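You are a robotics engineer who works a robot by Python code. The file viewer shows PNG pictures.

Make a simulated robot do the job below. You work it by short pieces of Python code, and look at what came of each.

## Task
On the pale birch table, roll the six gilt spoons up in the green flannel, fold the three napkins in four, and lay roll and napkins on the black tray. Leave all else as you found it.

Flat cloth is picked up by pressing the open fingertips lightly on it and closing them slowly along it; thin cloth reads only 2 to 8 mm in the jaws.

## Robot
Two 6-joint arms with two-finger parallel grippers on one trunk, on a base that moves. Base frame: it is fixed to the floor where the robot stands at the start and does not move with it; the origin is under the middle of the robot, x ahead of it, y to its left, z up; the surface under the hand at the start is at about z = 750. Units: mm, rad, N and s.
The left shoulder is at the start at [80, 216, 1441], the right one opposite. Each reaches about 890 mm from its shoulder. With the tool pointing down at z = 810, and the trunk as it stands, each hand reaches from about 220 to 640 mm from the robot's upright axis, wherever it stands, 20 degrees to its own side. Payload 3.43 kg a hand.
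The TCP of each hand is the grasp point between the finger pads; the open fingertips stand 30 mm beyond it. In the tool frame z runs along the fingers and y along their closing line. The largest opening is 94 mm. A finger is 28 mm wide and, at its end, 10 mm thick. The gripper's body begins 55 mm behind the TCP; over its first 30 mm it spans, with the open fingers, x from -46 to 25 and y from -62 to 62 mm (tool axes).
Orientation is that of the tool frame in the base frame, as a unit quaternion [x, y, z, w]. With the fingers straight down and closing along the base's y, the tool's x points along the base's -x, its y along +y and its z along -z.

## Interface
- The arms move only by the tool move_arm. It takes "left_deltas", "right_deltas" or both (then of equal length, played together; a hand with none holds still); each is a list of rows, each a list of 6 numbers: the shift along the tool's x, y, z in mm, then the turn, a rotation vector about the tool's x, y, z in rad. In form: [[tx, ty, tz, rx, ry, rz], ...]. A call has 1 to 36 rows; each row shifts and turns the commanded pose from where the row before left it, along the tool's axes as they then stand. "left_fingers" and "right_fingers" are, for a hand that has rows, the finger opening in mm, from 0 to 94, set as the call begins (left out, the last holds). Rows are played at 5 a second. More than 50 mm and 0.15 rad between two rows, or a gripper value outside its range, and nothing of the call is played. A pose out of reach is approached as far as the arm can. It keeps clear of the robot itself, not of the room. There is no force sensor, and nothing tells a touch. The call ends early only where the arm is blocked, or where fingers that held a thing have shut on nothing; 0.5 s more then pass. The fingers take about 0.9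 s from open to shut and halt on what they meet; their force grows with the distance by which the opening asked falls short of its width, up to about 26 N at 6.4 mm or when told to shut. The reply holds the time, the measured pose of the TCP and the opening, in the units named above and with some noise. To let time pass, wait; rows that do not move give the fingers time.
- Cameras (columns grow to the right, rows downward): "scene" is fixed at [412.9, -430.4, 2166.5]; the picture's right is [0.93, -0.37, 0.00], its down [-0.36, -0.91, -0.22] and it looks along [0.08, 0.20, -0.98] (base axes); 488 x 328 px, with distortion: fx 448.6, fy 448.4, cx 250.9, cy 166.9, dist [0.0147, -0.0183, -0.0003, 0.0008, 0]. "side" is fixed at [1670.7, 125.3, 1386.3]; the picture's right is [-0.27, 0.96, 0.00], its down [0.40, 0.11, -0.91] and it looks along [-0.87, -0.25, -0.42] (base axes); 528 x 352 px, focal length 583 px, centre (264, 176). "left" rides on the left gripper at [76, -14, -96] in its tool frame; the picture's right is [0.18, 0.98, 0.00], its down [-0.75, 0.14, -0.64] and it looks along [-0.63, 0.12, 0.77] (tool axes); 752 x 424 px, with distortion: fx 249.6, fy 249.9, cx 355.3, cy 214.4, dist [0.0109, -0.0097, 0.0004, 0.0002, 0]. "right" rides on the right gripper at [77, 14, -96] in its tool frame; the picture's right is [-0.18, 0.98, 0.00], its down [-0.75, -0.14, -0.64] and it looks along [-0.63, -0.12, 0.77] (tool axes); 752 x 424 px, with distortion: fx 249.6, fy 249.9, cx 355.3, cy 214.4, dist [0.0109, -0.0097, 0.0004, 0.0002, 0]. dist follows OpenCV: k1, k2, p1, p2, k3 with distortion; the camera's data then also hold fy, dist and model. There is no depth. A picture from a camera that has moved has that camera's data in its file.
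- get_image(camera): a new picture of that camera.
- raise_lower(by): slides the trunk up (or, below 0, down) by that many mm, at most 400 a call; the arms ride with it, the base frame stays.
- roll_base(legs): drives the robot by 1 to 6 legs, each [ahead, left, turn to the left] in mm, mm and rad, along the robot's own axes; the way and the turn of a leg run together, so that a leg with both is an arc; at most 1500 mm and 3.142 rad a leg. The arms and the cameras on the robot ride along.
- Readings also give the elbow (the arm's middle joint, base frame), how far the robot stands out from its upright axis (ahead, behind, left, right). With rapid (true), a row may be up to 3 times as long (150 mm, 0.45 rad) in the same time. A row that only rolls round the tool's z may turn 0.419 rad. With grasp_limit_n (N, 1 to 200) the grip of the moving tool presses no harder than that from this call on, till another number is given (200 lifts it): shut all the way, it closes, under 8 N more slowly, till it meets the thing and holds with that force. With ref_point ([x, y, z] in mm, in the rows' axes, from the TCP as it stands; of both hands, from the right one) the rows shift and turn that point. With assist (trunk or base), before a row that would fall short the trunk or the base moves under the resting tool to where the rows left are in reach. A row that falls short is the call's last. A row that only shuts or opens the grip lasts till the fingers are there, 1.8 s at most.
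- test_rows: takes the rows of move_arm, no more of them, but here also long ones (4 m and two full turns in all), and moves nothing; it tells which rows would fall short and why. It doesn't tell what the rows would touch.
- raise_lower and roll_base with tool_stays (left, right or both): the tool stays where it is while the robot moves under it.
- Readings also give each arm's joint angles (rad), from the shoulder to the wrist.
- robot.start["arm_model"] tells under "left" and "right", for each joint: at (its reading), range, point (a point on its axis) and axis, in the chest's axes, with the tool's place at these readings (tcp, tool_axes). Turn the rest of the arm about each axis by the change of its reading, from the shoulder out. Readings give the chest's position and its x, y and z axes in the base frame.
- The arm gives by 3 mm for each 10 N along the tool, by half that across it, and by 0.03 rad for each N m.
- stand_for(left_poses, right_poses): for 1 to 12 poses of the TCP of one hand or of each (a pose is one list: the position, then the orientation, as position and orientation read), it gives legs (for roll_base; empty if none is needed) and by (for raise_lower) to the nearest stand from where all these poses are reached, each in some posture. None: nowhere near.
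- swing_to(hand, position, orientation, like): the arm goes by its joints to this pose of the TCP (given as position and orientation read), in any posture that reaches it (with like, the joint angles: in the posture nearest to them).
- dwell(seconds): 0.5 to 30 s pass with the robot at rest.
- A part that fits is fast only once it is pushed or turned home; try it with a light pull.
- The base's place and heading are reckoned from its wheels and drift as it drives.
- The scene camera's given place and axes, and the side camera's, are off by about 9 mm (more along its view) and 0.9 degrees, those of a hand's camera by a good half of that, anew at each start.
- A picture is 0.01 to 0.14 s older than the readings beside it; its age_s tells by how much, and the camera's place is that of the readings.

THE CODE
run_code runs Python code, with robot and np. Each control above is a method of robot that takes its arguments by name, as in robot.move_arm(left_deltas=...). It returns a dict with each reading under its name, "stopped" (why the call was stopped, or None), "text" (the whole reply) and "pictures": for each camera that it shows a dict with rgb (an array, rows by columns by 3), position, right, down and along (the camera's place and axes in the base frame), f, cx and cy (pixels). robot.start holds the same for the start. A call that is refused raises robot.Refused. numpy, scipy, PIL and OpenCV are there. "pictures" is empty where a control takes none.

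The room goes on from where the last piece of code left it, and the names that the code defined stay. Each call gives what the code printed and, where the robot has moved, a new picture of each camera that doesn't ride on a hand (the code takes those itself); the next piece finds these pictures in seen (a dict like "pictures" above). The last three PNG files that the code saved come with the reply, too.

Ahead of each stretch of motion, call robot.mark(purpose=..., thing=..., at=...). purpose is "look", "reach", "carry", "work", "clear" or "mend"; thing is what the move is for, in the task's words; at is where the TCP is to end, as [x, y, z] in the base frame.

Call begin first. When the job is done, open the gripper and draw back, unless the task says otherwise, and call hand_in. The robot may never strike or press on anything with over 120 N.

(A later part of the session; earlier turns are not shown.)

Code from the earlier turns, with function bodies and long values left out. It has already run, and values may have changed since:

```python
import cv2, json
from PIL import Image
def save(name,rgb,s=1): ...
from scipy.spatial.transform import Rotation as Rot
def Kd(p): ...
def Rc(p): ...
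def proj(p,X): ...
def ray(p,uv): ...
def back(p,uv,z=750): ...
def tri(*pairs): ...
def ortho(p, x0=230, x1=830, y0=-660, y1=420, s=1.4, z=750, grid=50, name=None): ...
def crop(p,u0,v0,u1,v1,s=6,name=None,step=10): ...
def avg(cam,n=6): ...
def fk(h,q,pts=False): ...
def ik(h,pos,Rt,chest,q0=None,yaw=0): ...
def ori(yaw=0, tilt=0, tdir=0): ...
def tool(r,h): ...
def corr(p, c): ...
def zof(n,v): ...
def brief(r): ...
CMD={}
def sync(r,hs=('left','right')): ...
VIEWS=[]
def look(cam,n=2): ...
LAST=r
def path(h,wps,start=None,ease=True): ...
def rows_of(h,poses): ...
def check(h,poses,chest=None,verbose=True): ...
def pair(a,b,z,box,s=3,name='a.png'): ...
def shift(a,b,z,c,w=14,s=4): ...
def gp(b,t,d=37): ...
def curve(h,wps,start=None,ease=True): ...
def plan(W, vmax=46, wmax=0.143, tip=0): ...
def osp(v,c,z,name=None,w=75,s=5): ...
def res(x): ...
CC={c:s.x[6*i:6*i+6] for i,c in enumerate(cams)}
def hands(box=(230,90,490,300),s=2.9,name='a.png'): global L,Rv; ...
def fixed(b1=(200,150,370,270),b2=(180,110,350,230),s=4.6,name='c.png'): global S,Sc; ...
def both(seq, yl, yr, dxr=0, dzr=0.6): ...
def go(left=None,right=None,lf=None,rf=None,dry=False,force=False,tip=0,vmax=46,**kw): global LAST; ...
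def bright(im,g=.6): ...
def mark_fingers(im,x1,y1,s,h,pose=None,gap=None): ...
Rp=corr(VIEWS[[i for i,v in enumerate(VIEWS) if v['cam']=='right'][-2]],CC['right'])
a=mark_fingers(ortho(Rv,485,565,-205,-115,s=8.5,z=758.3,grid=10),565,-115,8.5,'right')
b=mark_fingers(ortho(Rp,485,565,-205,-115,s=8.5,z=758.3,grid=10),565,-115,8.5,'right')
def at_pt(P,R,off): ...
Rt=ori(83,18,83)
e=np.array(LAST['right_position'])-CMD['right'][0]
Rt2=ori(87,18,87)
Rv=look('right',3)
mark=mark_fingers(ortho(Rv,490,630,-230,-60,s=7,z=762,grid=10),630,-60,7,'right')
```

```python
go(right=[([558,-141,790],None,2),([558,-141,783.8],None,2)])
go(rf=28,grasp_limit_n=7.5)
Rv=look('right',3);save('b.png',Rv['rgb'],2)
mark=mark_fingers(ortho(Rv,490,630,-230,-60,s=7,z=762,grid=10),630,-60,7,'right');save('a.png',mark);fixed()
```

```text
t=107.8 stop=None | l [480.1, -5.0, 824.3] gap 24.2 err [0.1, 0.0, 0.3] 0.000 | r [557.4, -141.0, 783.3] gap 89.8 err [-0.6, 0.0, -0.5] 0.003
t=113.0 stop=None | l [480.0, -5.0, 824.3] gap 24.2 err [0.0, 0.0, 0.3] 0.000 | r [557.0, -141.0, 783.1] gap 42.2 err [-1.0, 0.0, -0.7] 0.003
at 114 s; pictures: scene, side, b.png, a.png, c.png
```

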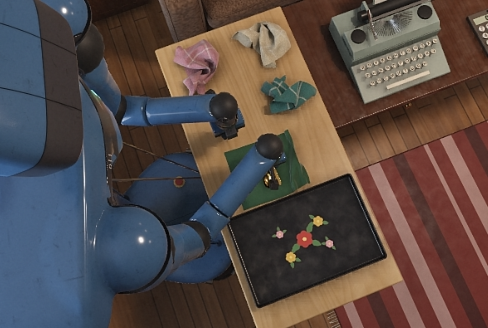

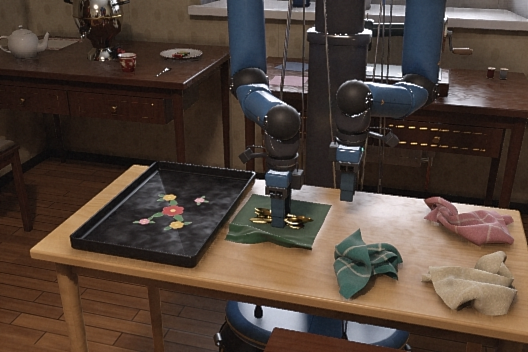

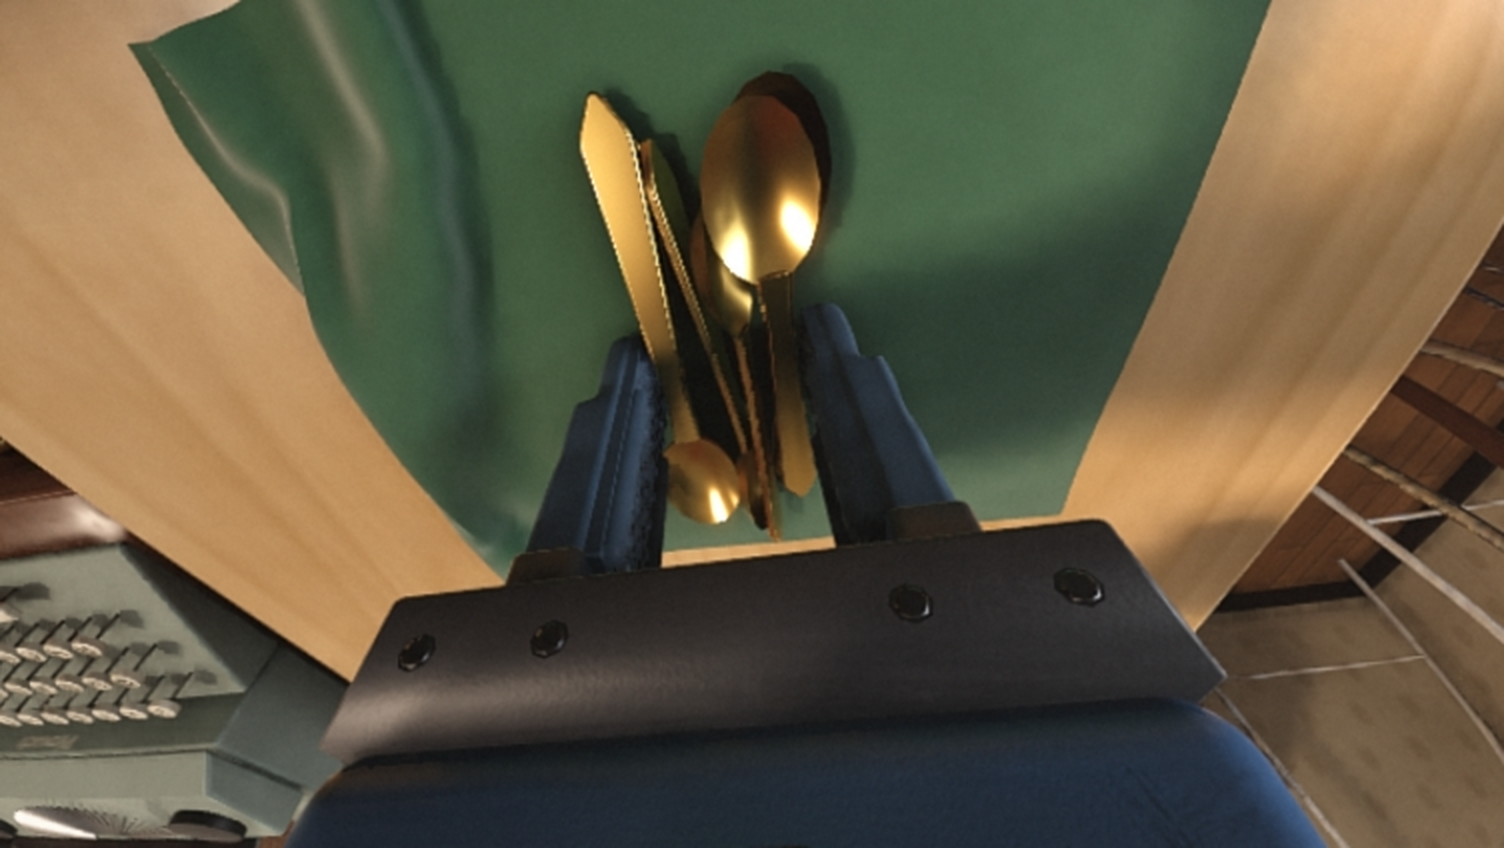

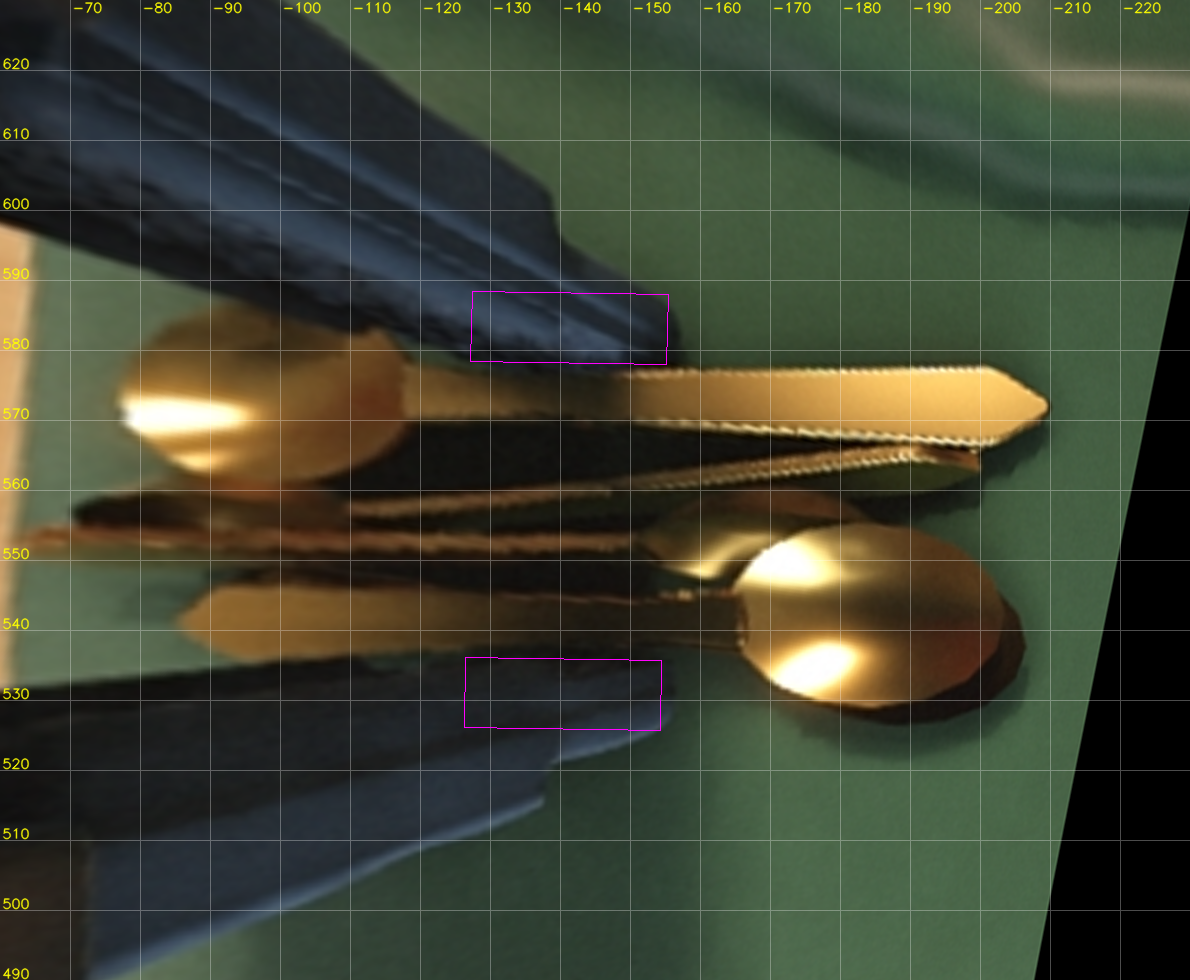

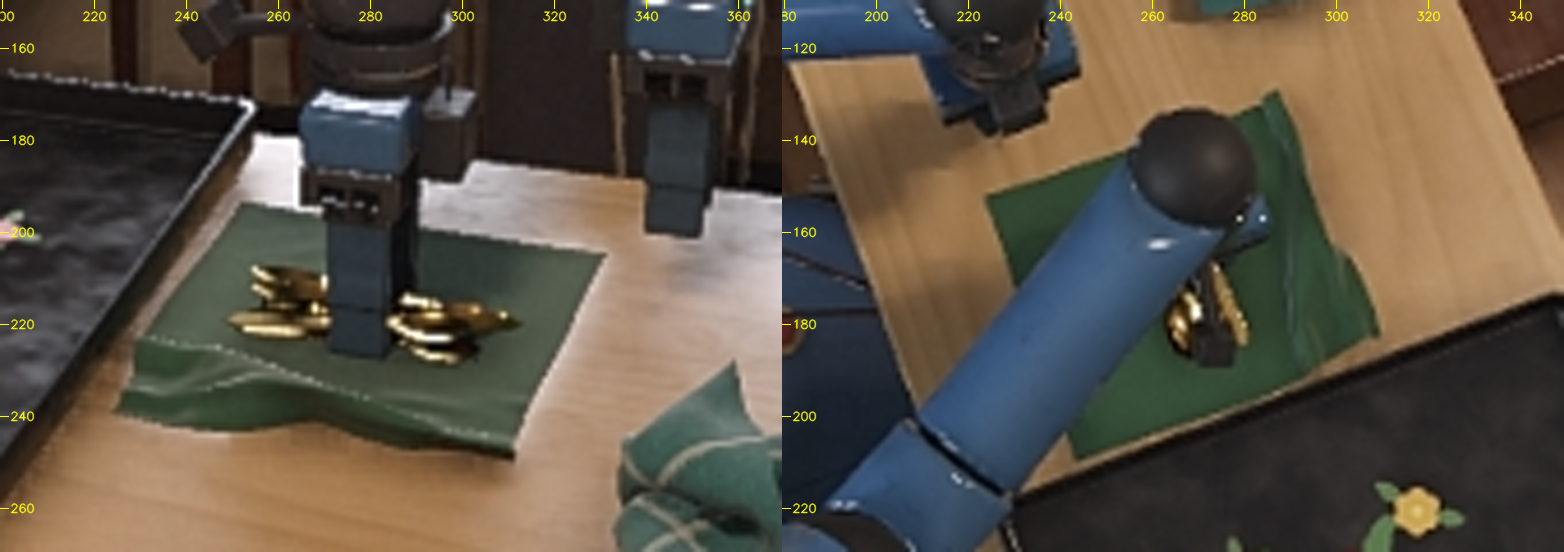

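```python
Rv=look('right',6)
Image.fromarray(bright(crop(Rv,50,0,260,200,6.5,step=20),.7)).save('a.png')
L=look('left',4);save('b.png',bright(L['rgb'],.8),2)
S=look('side',6);crop(S,215,205,325,260,13,'c.png')
```

```text
at 118 s; pictures: a.png, b.png, c.png
```

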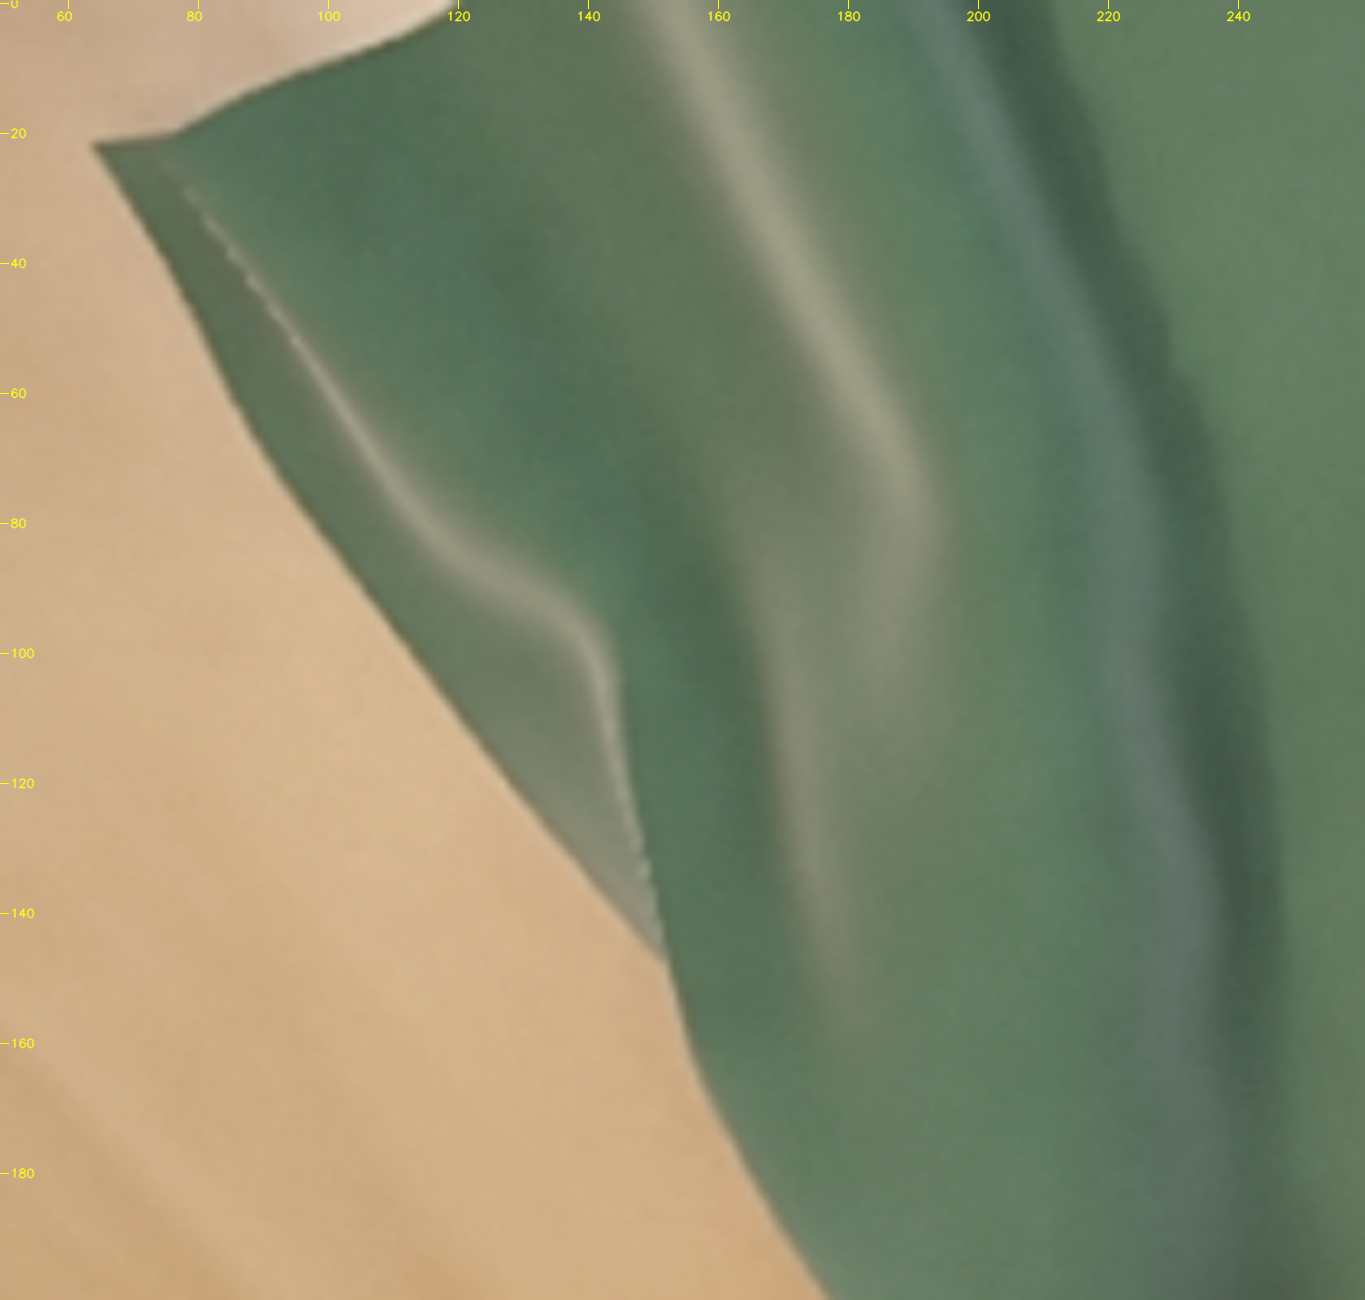

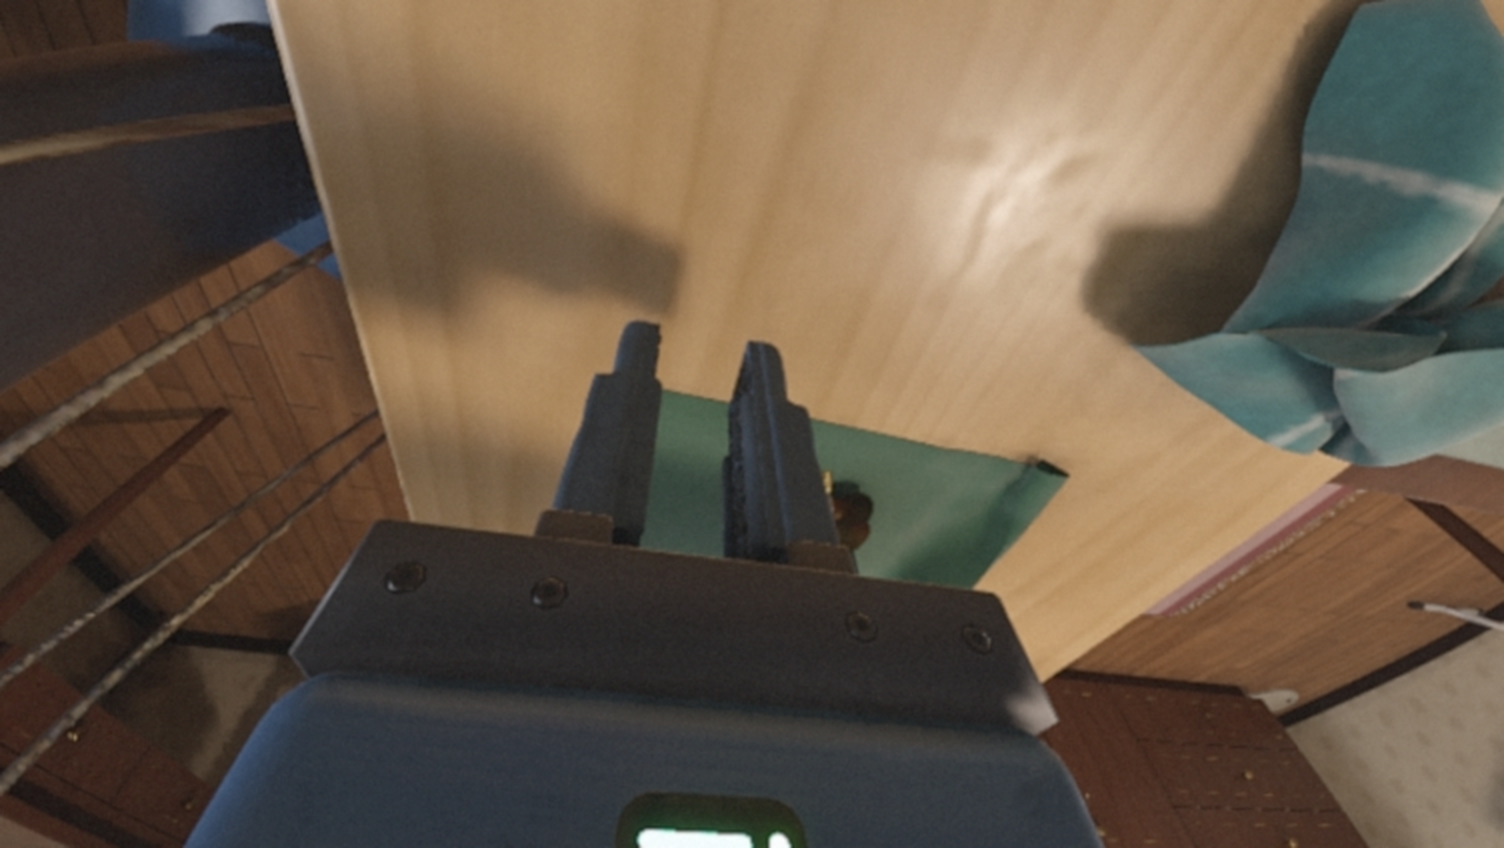

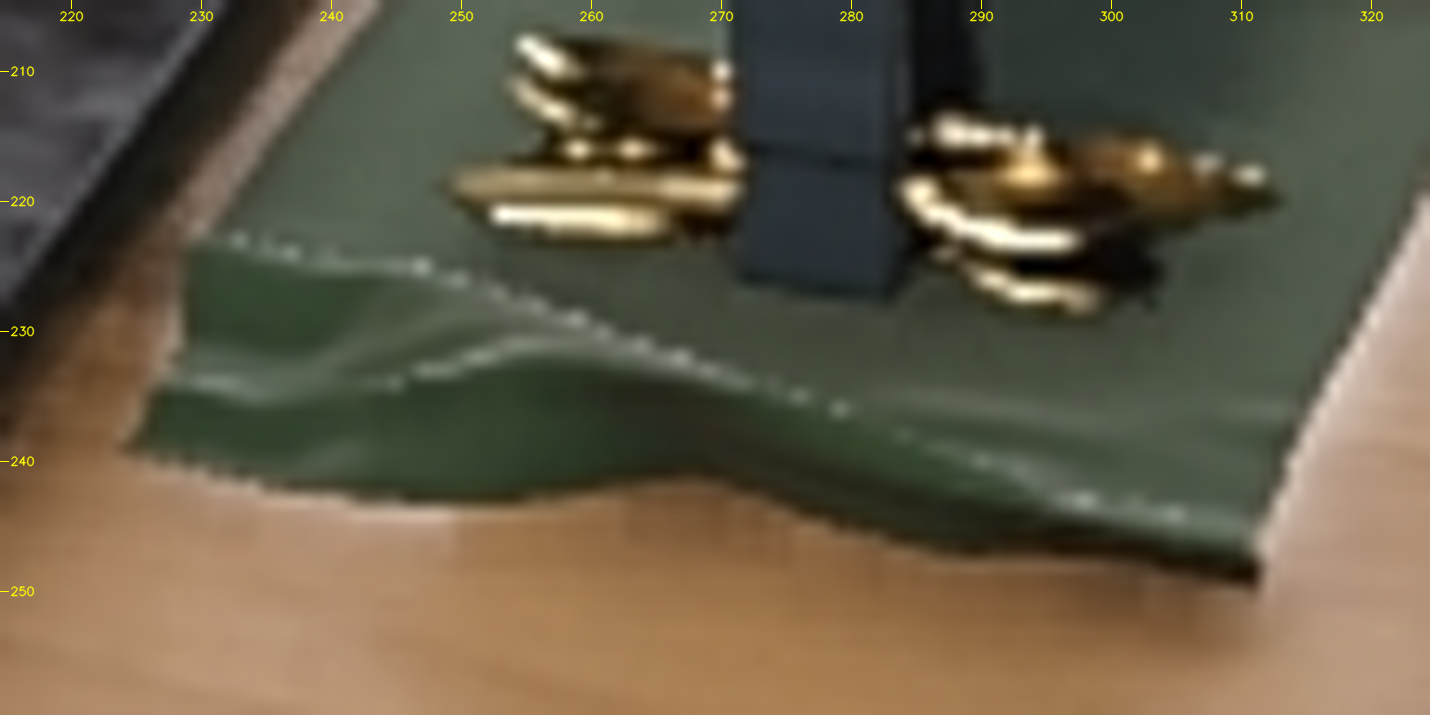

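```python
robot.mark(purpose='carry',thing='gilt spoons',at=[526,-149,783.8])
go(right=[([557,-141.3,786.5],None,2),([528,-148.5,786.5],ori(88),5),([526.5,-149,783.8],None,2)])
go(rf=52,grasp_limit_n=200)
robot.mark(purpose='reach',thing='green flannel',at=[433,-222,797])
W=dict(right=[([526.5,-149,818],None,4),([470,-200,822],ori(40),6),([433,-222,799],ori(-2),6)],
       left=[([476,-8,824],None,4),([450,-40,820],ori(-45),6),([440,-66,798],ori(-2),6)])
go(right=W['right'][:1])
go(right=W['right'][1:],left=W['left'][1:],lf=30,rf=30)
hands((120,20,620,300),1.5);fixed()
a=ortho(L,400,580,-170,-20,s=5,z=751.3,grid=10);b=ortho(Rv,400,580,-280,-130,s=5,z=751.3,grid=10)
Image.fromarray(np.hstack([mark_fingers(a,580,-20,5,'left'),mark_fingers(b,580,-130,5,'right')])).save('b.png')
```

```text
right rows 9 max step 8 turn 0.005 ik err 0.1 margin 0.28 dq 0.02 elbow z 978 [-0.53 -0.03  1.75  0.   -1.72 -1.  ]
t=120.6 stop=None | l [479.8, -4.9, 824.3] gap 24.2 err [-0.2, 0.1, 0.3] 0.000 | r [525.6, -148.9, 785.2] gap 32.0 err [-0.9, 0.1, 1.4] 0.006
t=121.4 stop=None | l [480.0, -5.0, 824.4] gap 24.2 err [0.0, 0.0, 0.4] 0.000 | r [525.9, -148.8, 783.5] gap 52.0 err [-0.6, 0.2, -0.3] 0.003
t=122.5 stop=None | l [480.0, -5.0, 824.3] gap 24.2 err [0.0, 0.0, 0.3] 0.000 | r [525.6, -149.3, 817.7] gap 52.0 err [-0.9, -0.3, -0.3] 0.003
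left rows 14 max step 8 turn 0.134 ik err 0.1 margin 0.16 dq 0.15 elbow z 979 [-0.69 -0.23  1.99  0.   -1.76  0.65]
right rows 14 max step 13 turn 0.134 ik err 0.2 margin 0.17 dq 0.13 elbow z 977 [-0.46 -0.36  2.09  0.   -1.74  0.5 ]
t=125.8 stop=None | l [440.0, -66.7, 797.8] gap 30.2 err [0.0, -0.7, -0.2] 0.007 | r [432.0, -221.9, 798.6] gap 30.0 err [-1.0, 0.1, -0.4] 0.002
at 126 s; pictures: scene, side, a.png, c.png, b.png
```

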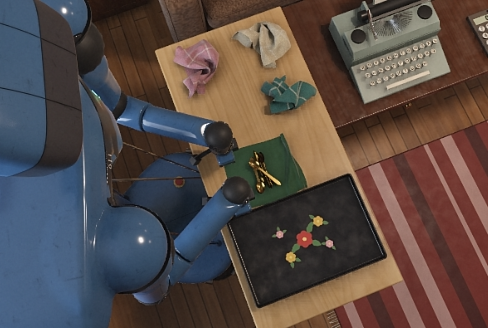

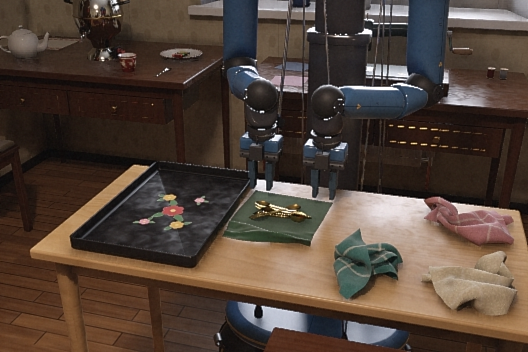

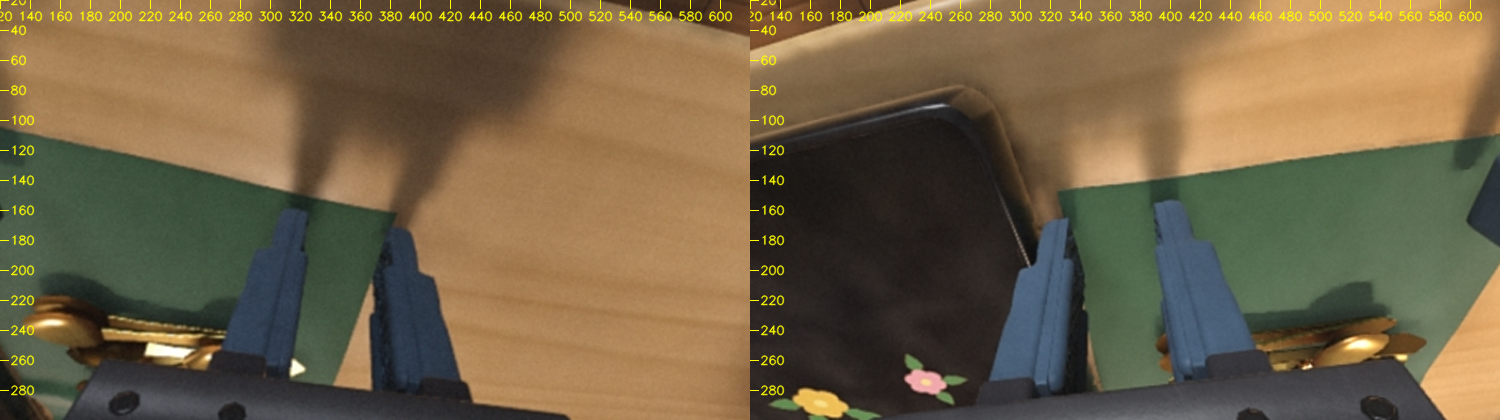

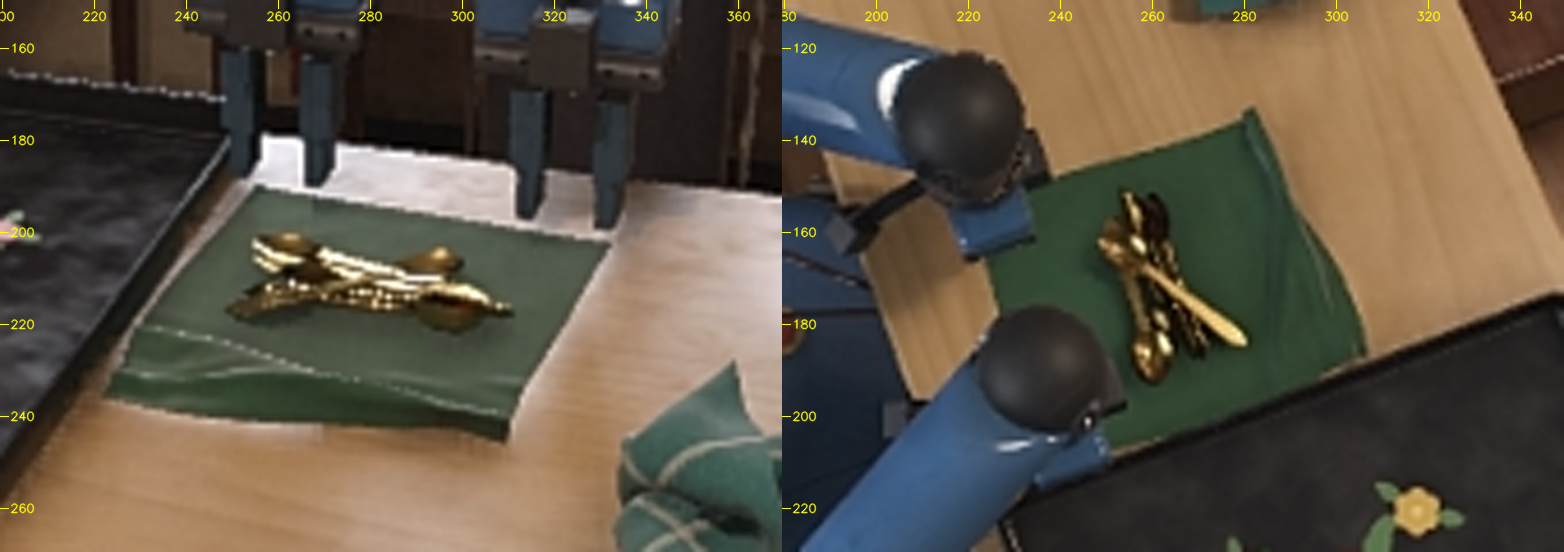

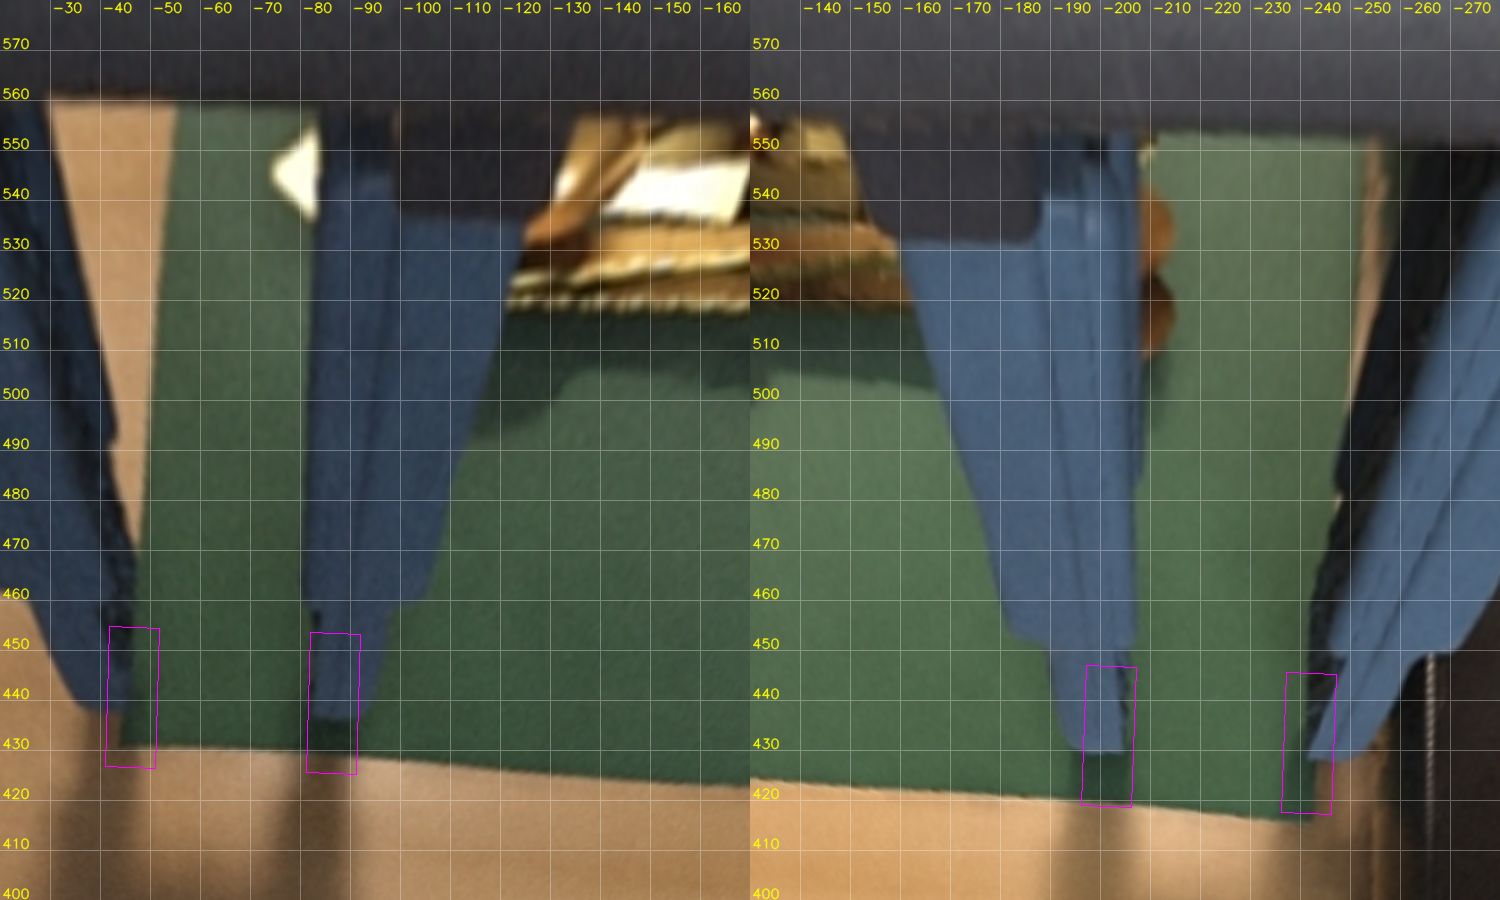

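```python
S=look('side',6);Sc=look('scene',6)
a=ortho(Sc,400,690,-280,-20,s=2.9,z=764,grid=20);b=ortho(S,400,690,-280,-20,s=2.9,z=764,grid=20)
Image.fromarray(np.hstack([a,b])).save('a.png')
Image.fromarray(bright(np.vstack([crop(L,110,205,340,285,6.5),crop(Rv,370,215,600,295,6.5)]),.8)).save('b.png')
Image.fromarray(np.hstack([crop(S,240,190,320,240,10),crop(Sc,230,145,310,195,10)])).save('c.png')
```

```text
at 126 s; pictures: a.png, b.png, c.png
```

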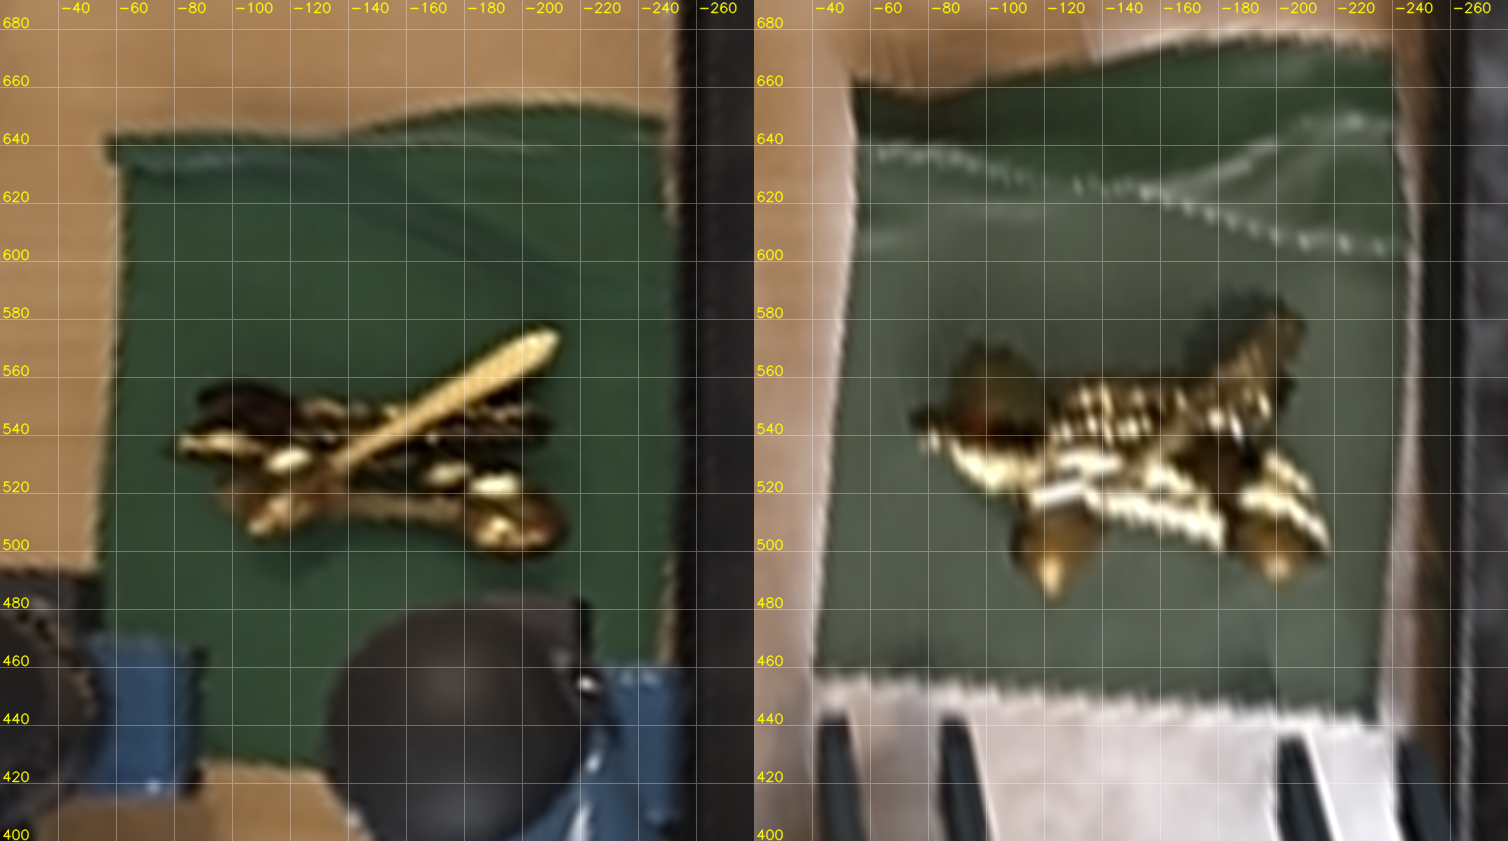

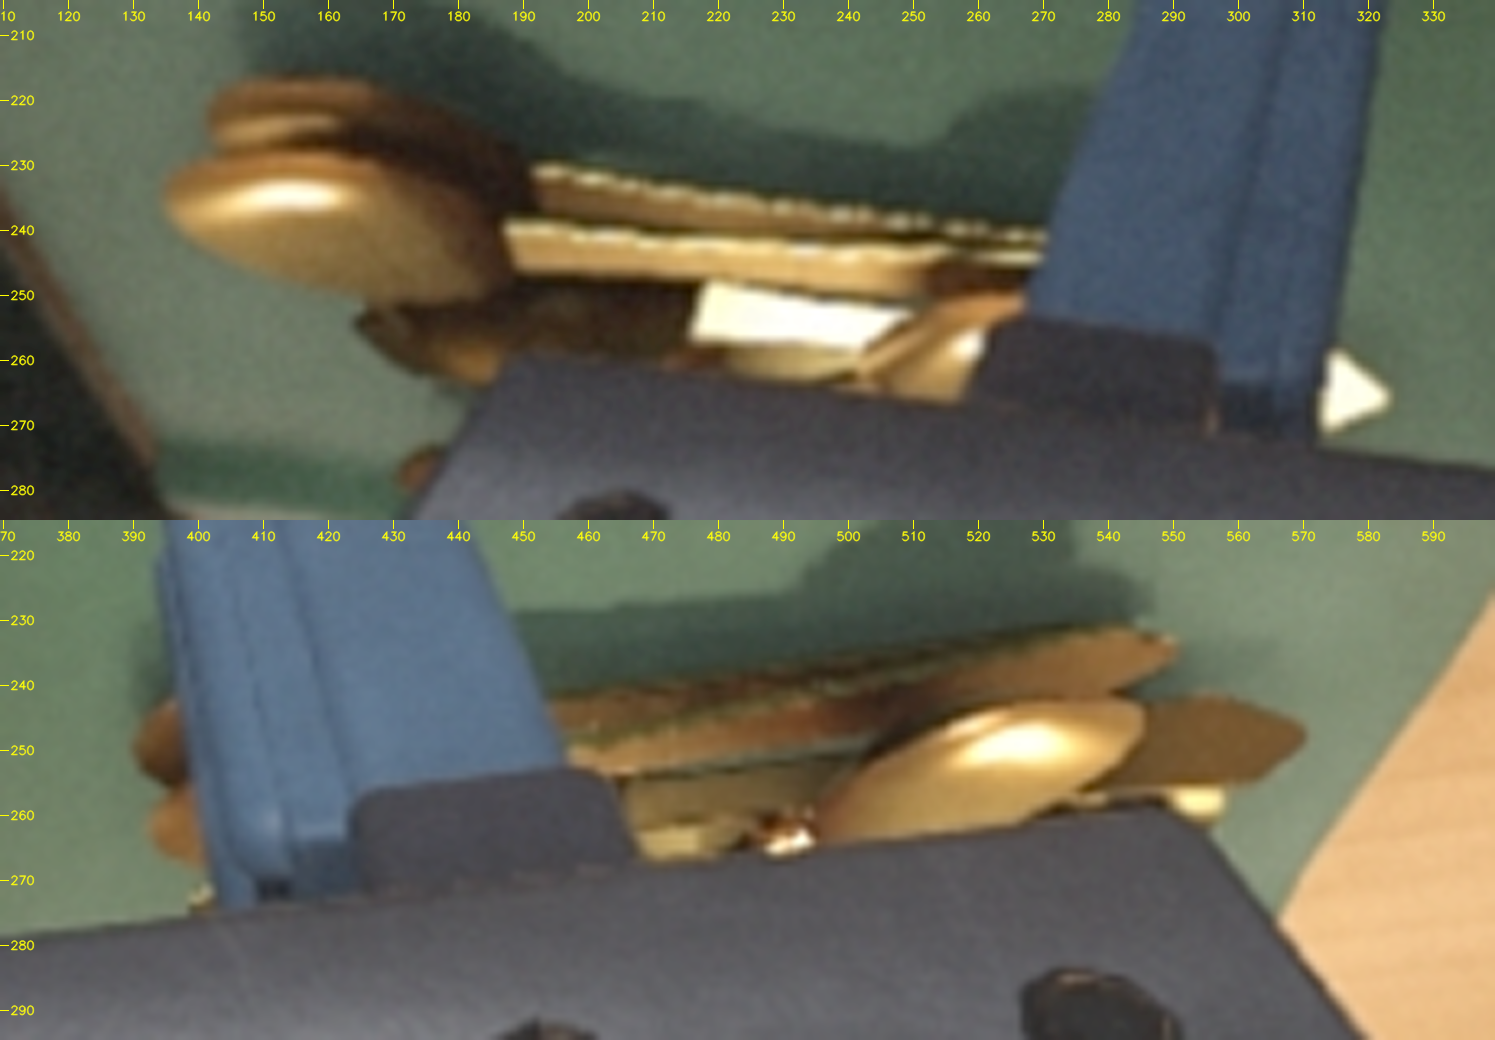

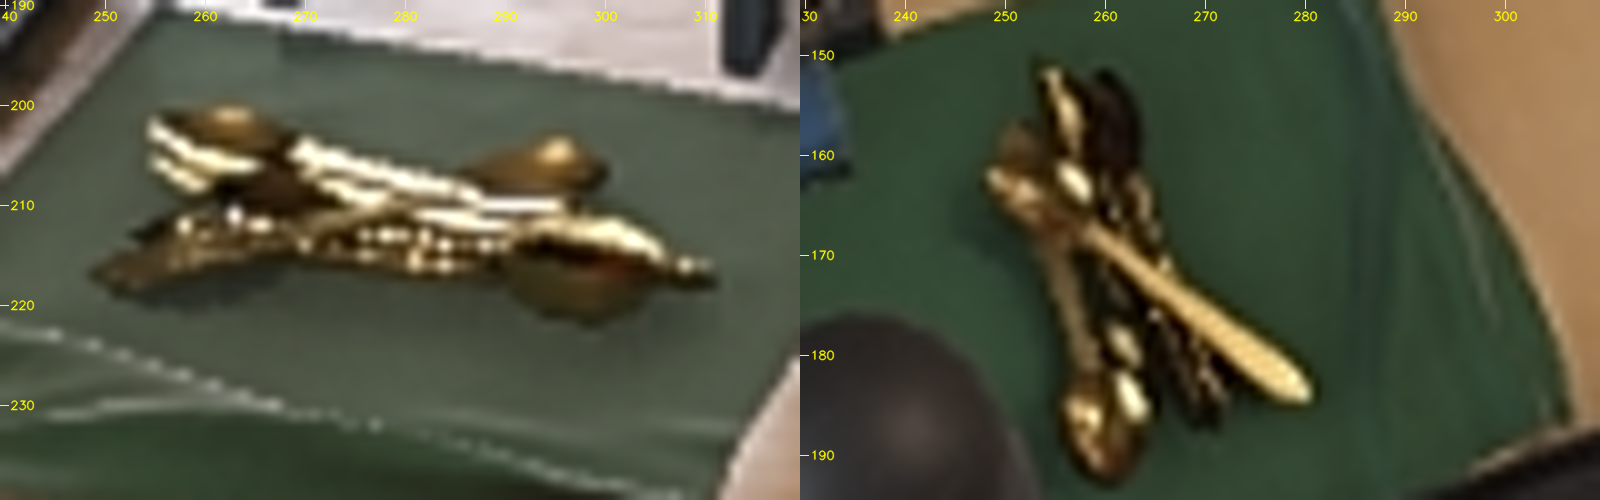

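```python
Rn=ori(-4.3);uy=np.array([np.sin(np.radians(4.3)),np.cos(np.radians(4.3)),0]);ux=np.array([uy[1],-uy[0],0])
pl=np.array([425.8,-64.5,780.1]);pr=np.array([414,-221.5,780.5])
robot.mark(purpose='work',thing='green flannel',at=list(pl))
sv=dict(CMD);go(left=[(pl+[0,0,5],Rn,3),(pl,None,2),(pl-14*uy,None,5)],right=[(pr+[0,0,5],Rn,3),(pr,None,2),(pr+14*uy,None,5)],dry=True)
go(left=[(pl+[0,0,5],Rn,3),(pl,None,2)],right=[(pr+[0,0,5],Rn,3),(pr,None,2)])
go(left=[(pl-13.5*uy,None,9),(None,None,2)],right=[(pr+13.5*uy,None,9),(None,None,2)],lf=0,rf=0,grasp_limit_n=7)
hands((180,80,560,290),2);fixed()
```

```text
left rows 10 max step 9 turn 0.019 ik err 0.1 margin 0.26 dq 0.02 elbow z 980 [-0.76 -0.24  1.94  0.   -1.7   0.68]
right rows 10 max step 11 turn 0.019 ik err 0.1 margin 0.28 dq 0.04 elbow z 990 [-0.56 -0.38  2.05  0.   -1.67  0.64]
10 rows: every row is in reach
t=127.1 stop=None | l [425.7, -64.6, 781.2] gap 30.2 err [-0.1, -0.1, 1.1] 0.009 | r [412.8, -221.1, 781.2] gap 30.0 err [-1.2, 0.4, 0.7] 0.005
left rows 11 max step 2 turn 0.000 ik err 0.0 margin 0.30 dq 0.01 elbow z 980 [-0.76 -0.24  1.94  0.   -1.7   0.68]
right rows 11 max step 2 turn 0.000 ik err 0.0 margin 0.34 dq 0.01 elbow z 991 [-0.56 -0.38  2.05  0.   -1.67  0.63]
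t=131.5 stop=None | l [424.8, -77.7, 781.1] gap 2.0 err [0.0, 0.3, 1.0] 0.006 | r [413.7, -208.6, 781.2] gap 1.8 err [-1.3, -0.6, 0.7] 0.007
at 132 s; pictures: scene, side, a.png, c.png
```

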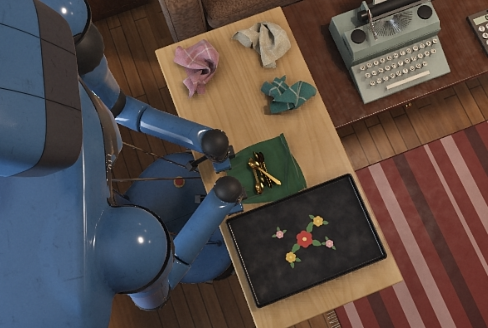

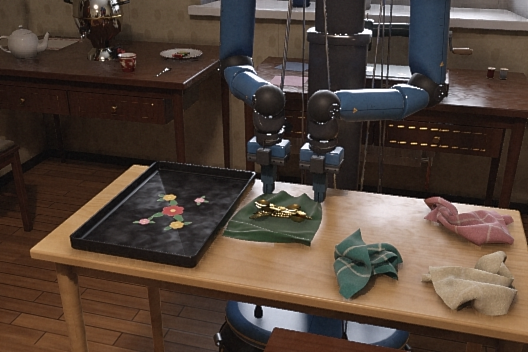

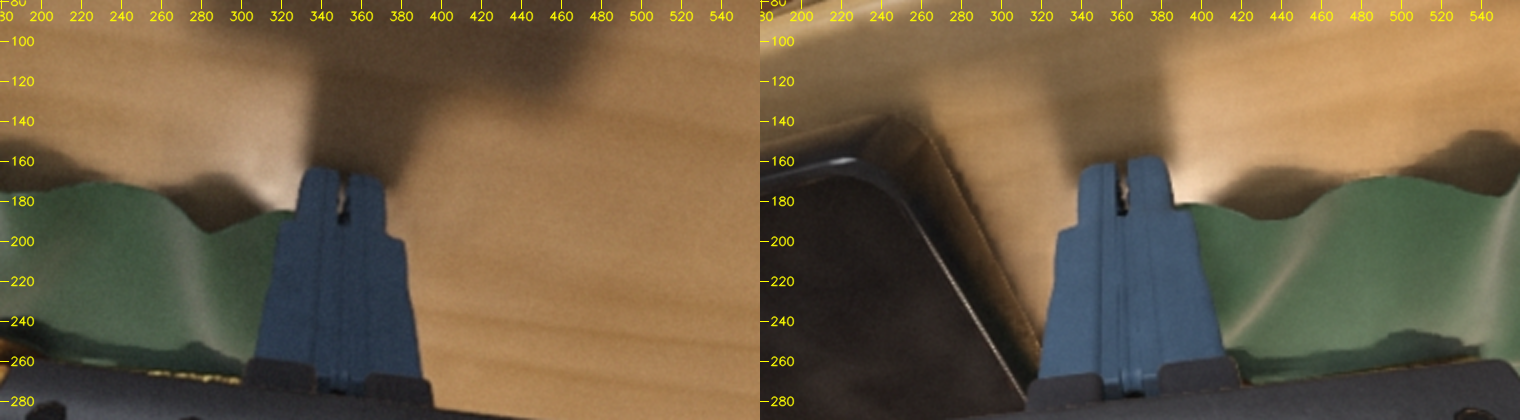

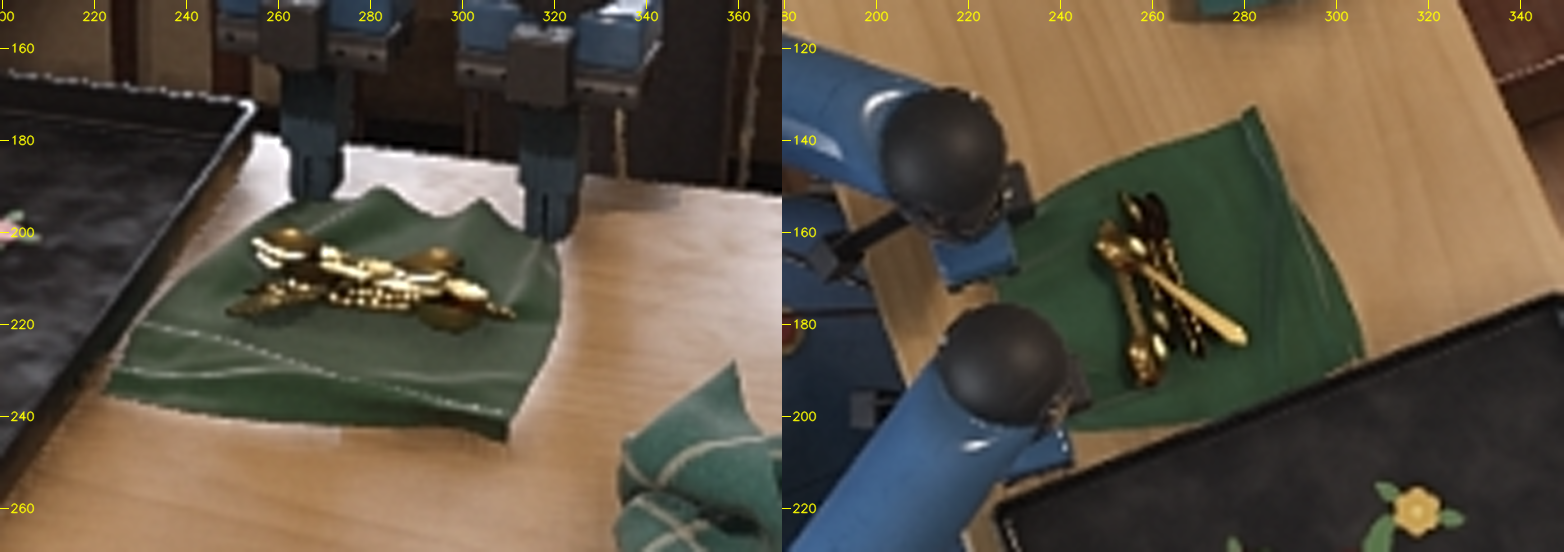

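```python
OA=np.array([-14,0,30.])
AL=CMD['left'][0]+CMD['left'][1]@OA;AR=CMD['right'][0]+CMD['right'][1]@OA;AL[2]=750.3;AR[2]=750.7
def flap(seq):
    l=[];r_=[]
    for s_,h_,o,t,n in seq:
        R=ori(-4.3,t,175.7)
        l.append((at_pt(AL+s_*ux+o*uy+[0,0,h_],R,OA),R,n));r_.append((at_pt(AR+s_*ux-o*uy+[0,0,h_],R,OA),R,n))
    return dict(left=l,right=r_)
robot.mark(purpose='work',thing='green flannel',at=[545,-79,818])
go(**flap([(5,20,6,0,3),(30,48,8,3,4),(68,60,8,7,4),(100,51,8,11,4),(118,39,8,13,3)]))
hands((130,40,600,290),1.6);fixed()
crop(S,220,170,340,250,11,'b.png')
```

```text
left rows 18 max step 11 turn 0.019 ik err 3.7 margin 0.00 dq 0.05 elbow z 977 [-0.48  0.17  1.62  0.1  -1.99  0.43]
right rows 18 max step 11 turn 0.019 ik err 10.9 margin 0.00 dq 0.05 elbow z 977 [-0.26  0.04  1.78  0.08 -2.01  0.37]
18 rows: right hand would fall short: row 12, 14 (row 12: joint 5 at its end (1 is at the shoulder); short by 5.0 mm and 0.017 rad; the last pose is in reach with the trunk moved by 50.0 mm; with assist the robot looks for a place from which the rows are in reach)
Traceback (most recent call last):
  File "code44", line 10, in <module>
    go(**flap([(5,20,6,0,3),(30,48,8,3,4),(68,60,8,7,4),(100,51,8,11,4),(118,39,8,13,3)]))
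    ~~^^^^^^^^^^^^^^^^^^^^^^^^^^^^^^^^^^^^^^^^^^^^^^^^^^^^^^^^^^^^^^^^^^^^^^^^^^^^^^^^^^^^
  File "code27", line 18, in go
    if not ok and not force: raise Exception('not in reach; nothing moved')
                             ^^^^^^^^^^^^^^^^^^^^^^^^^^^^^^^^^^^^^^^^^^^^^^
Exception: not in reach; nothing moved
at 132 s; pictures: scene, side
```

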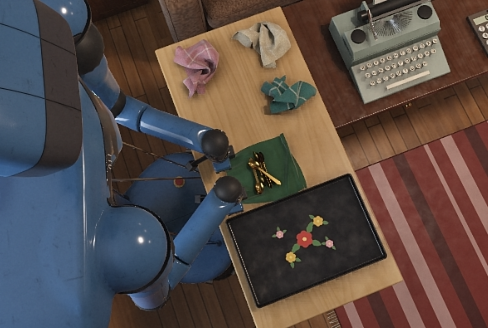

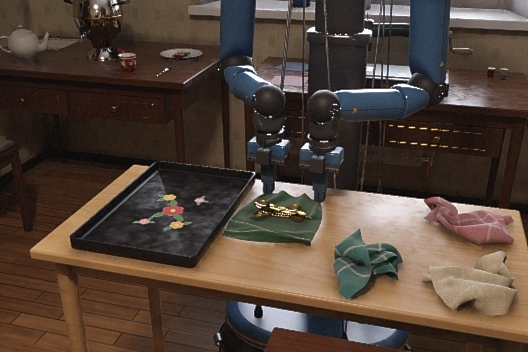

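```python
go(**flap([(5,20,6,0,3),(30,48,8,0,4),(68,60,8,2,4),(100,51,8,6,4),(118,39,8,9,3)]))
hands((130,40,600,290),1.6);fixed()
crop(S,220,170,340,250,11,'b.png')
```

```text
left rows 18 max step 11 turn 0.021 ik err 0.2 margin 0.05 dq 0.05 elbow z 977 [-0.49  0.13  1.68  0.07 -1.95  0.44]
right rows 18 max step 11 turn 0.021 ik err 0.2 margin 0.03 dq 0.05 elbow z 977 [-0.27 -0.    1.83  0.06 -1.98  0.37]
t=135.6 stop=None | l [547.9, -79.2, 821.6] gap 2.0 err [-0.0, -0.0, 0.5] 0.005 | r [536.5, -225.3, 821.0] gap 1.8 err [-0.4, -0.1, -0.5] 0.007
at 136 s; pictures: scene, side, a.png, c.png, b.png
```

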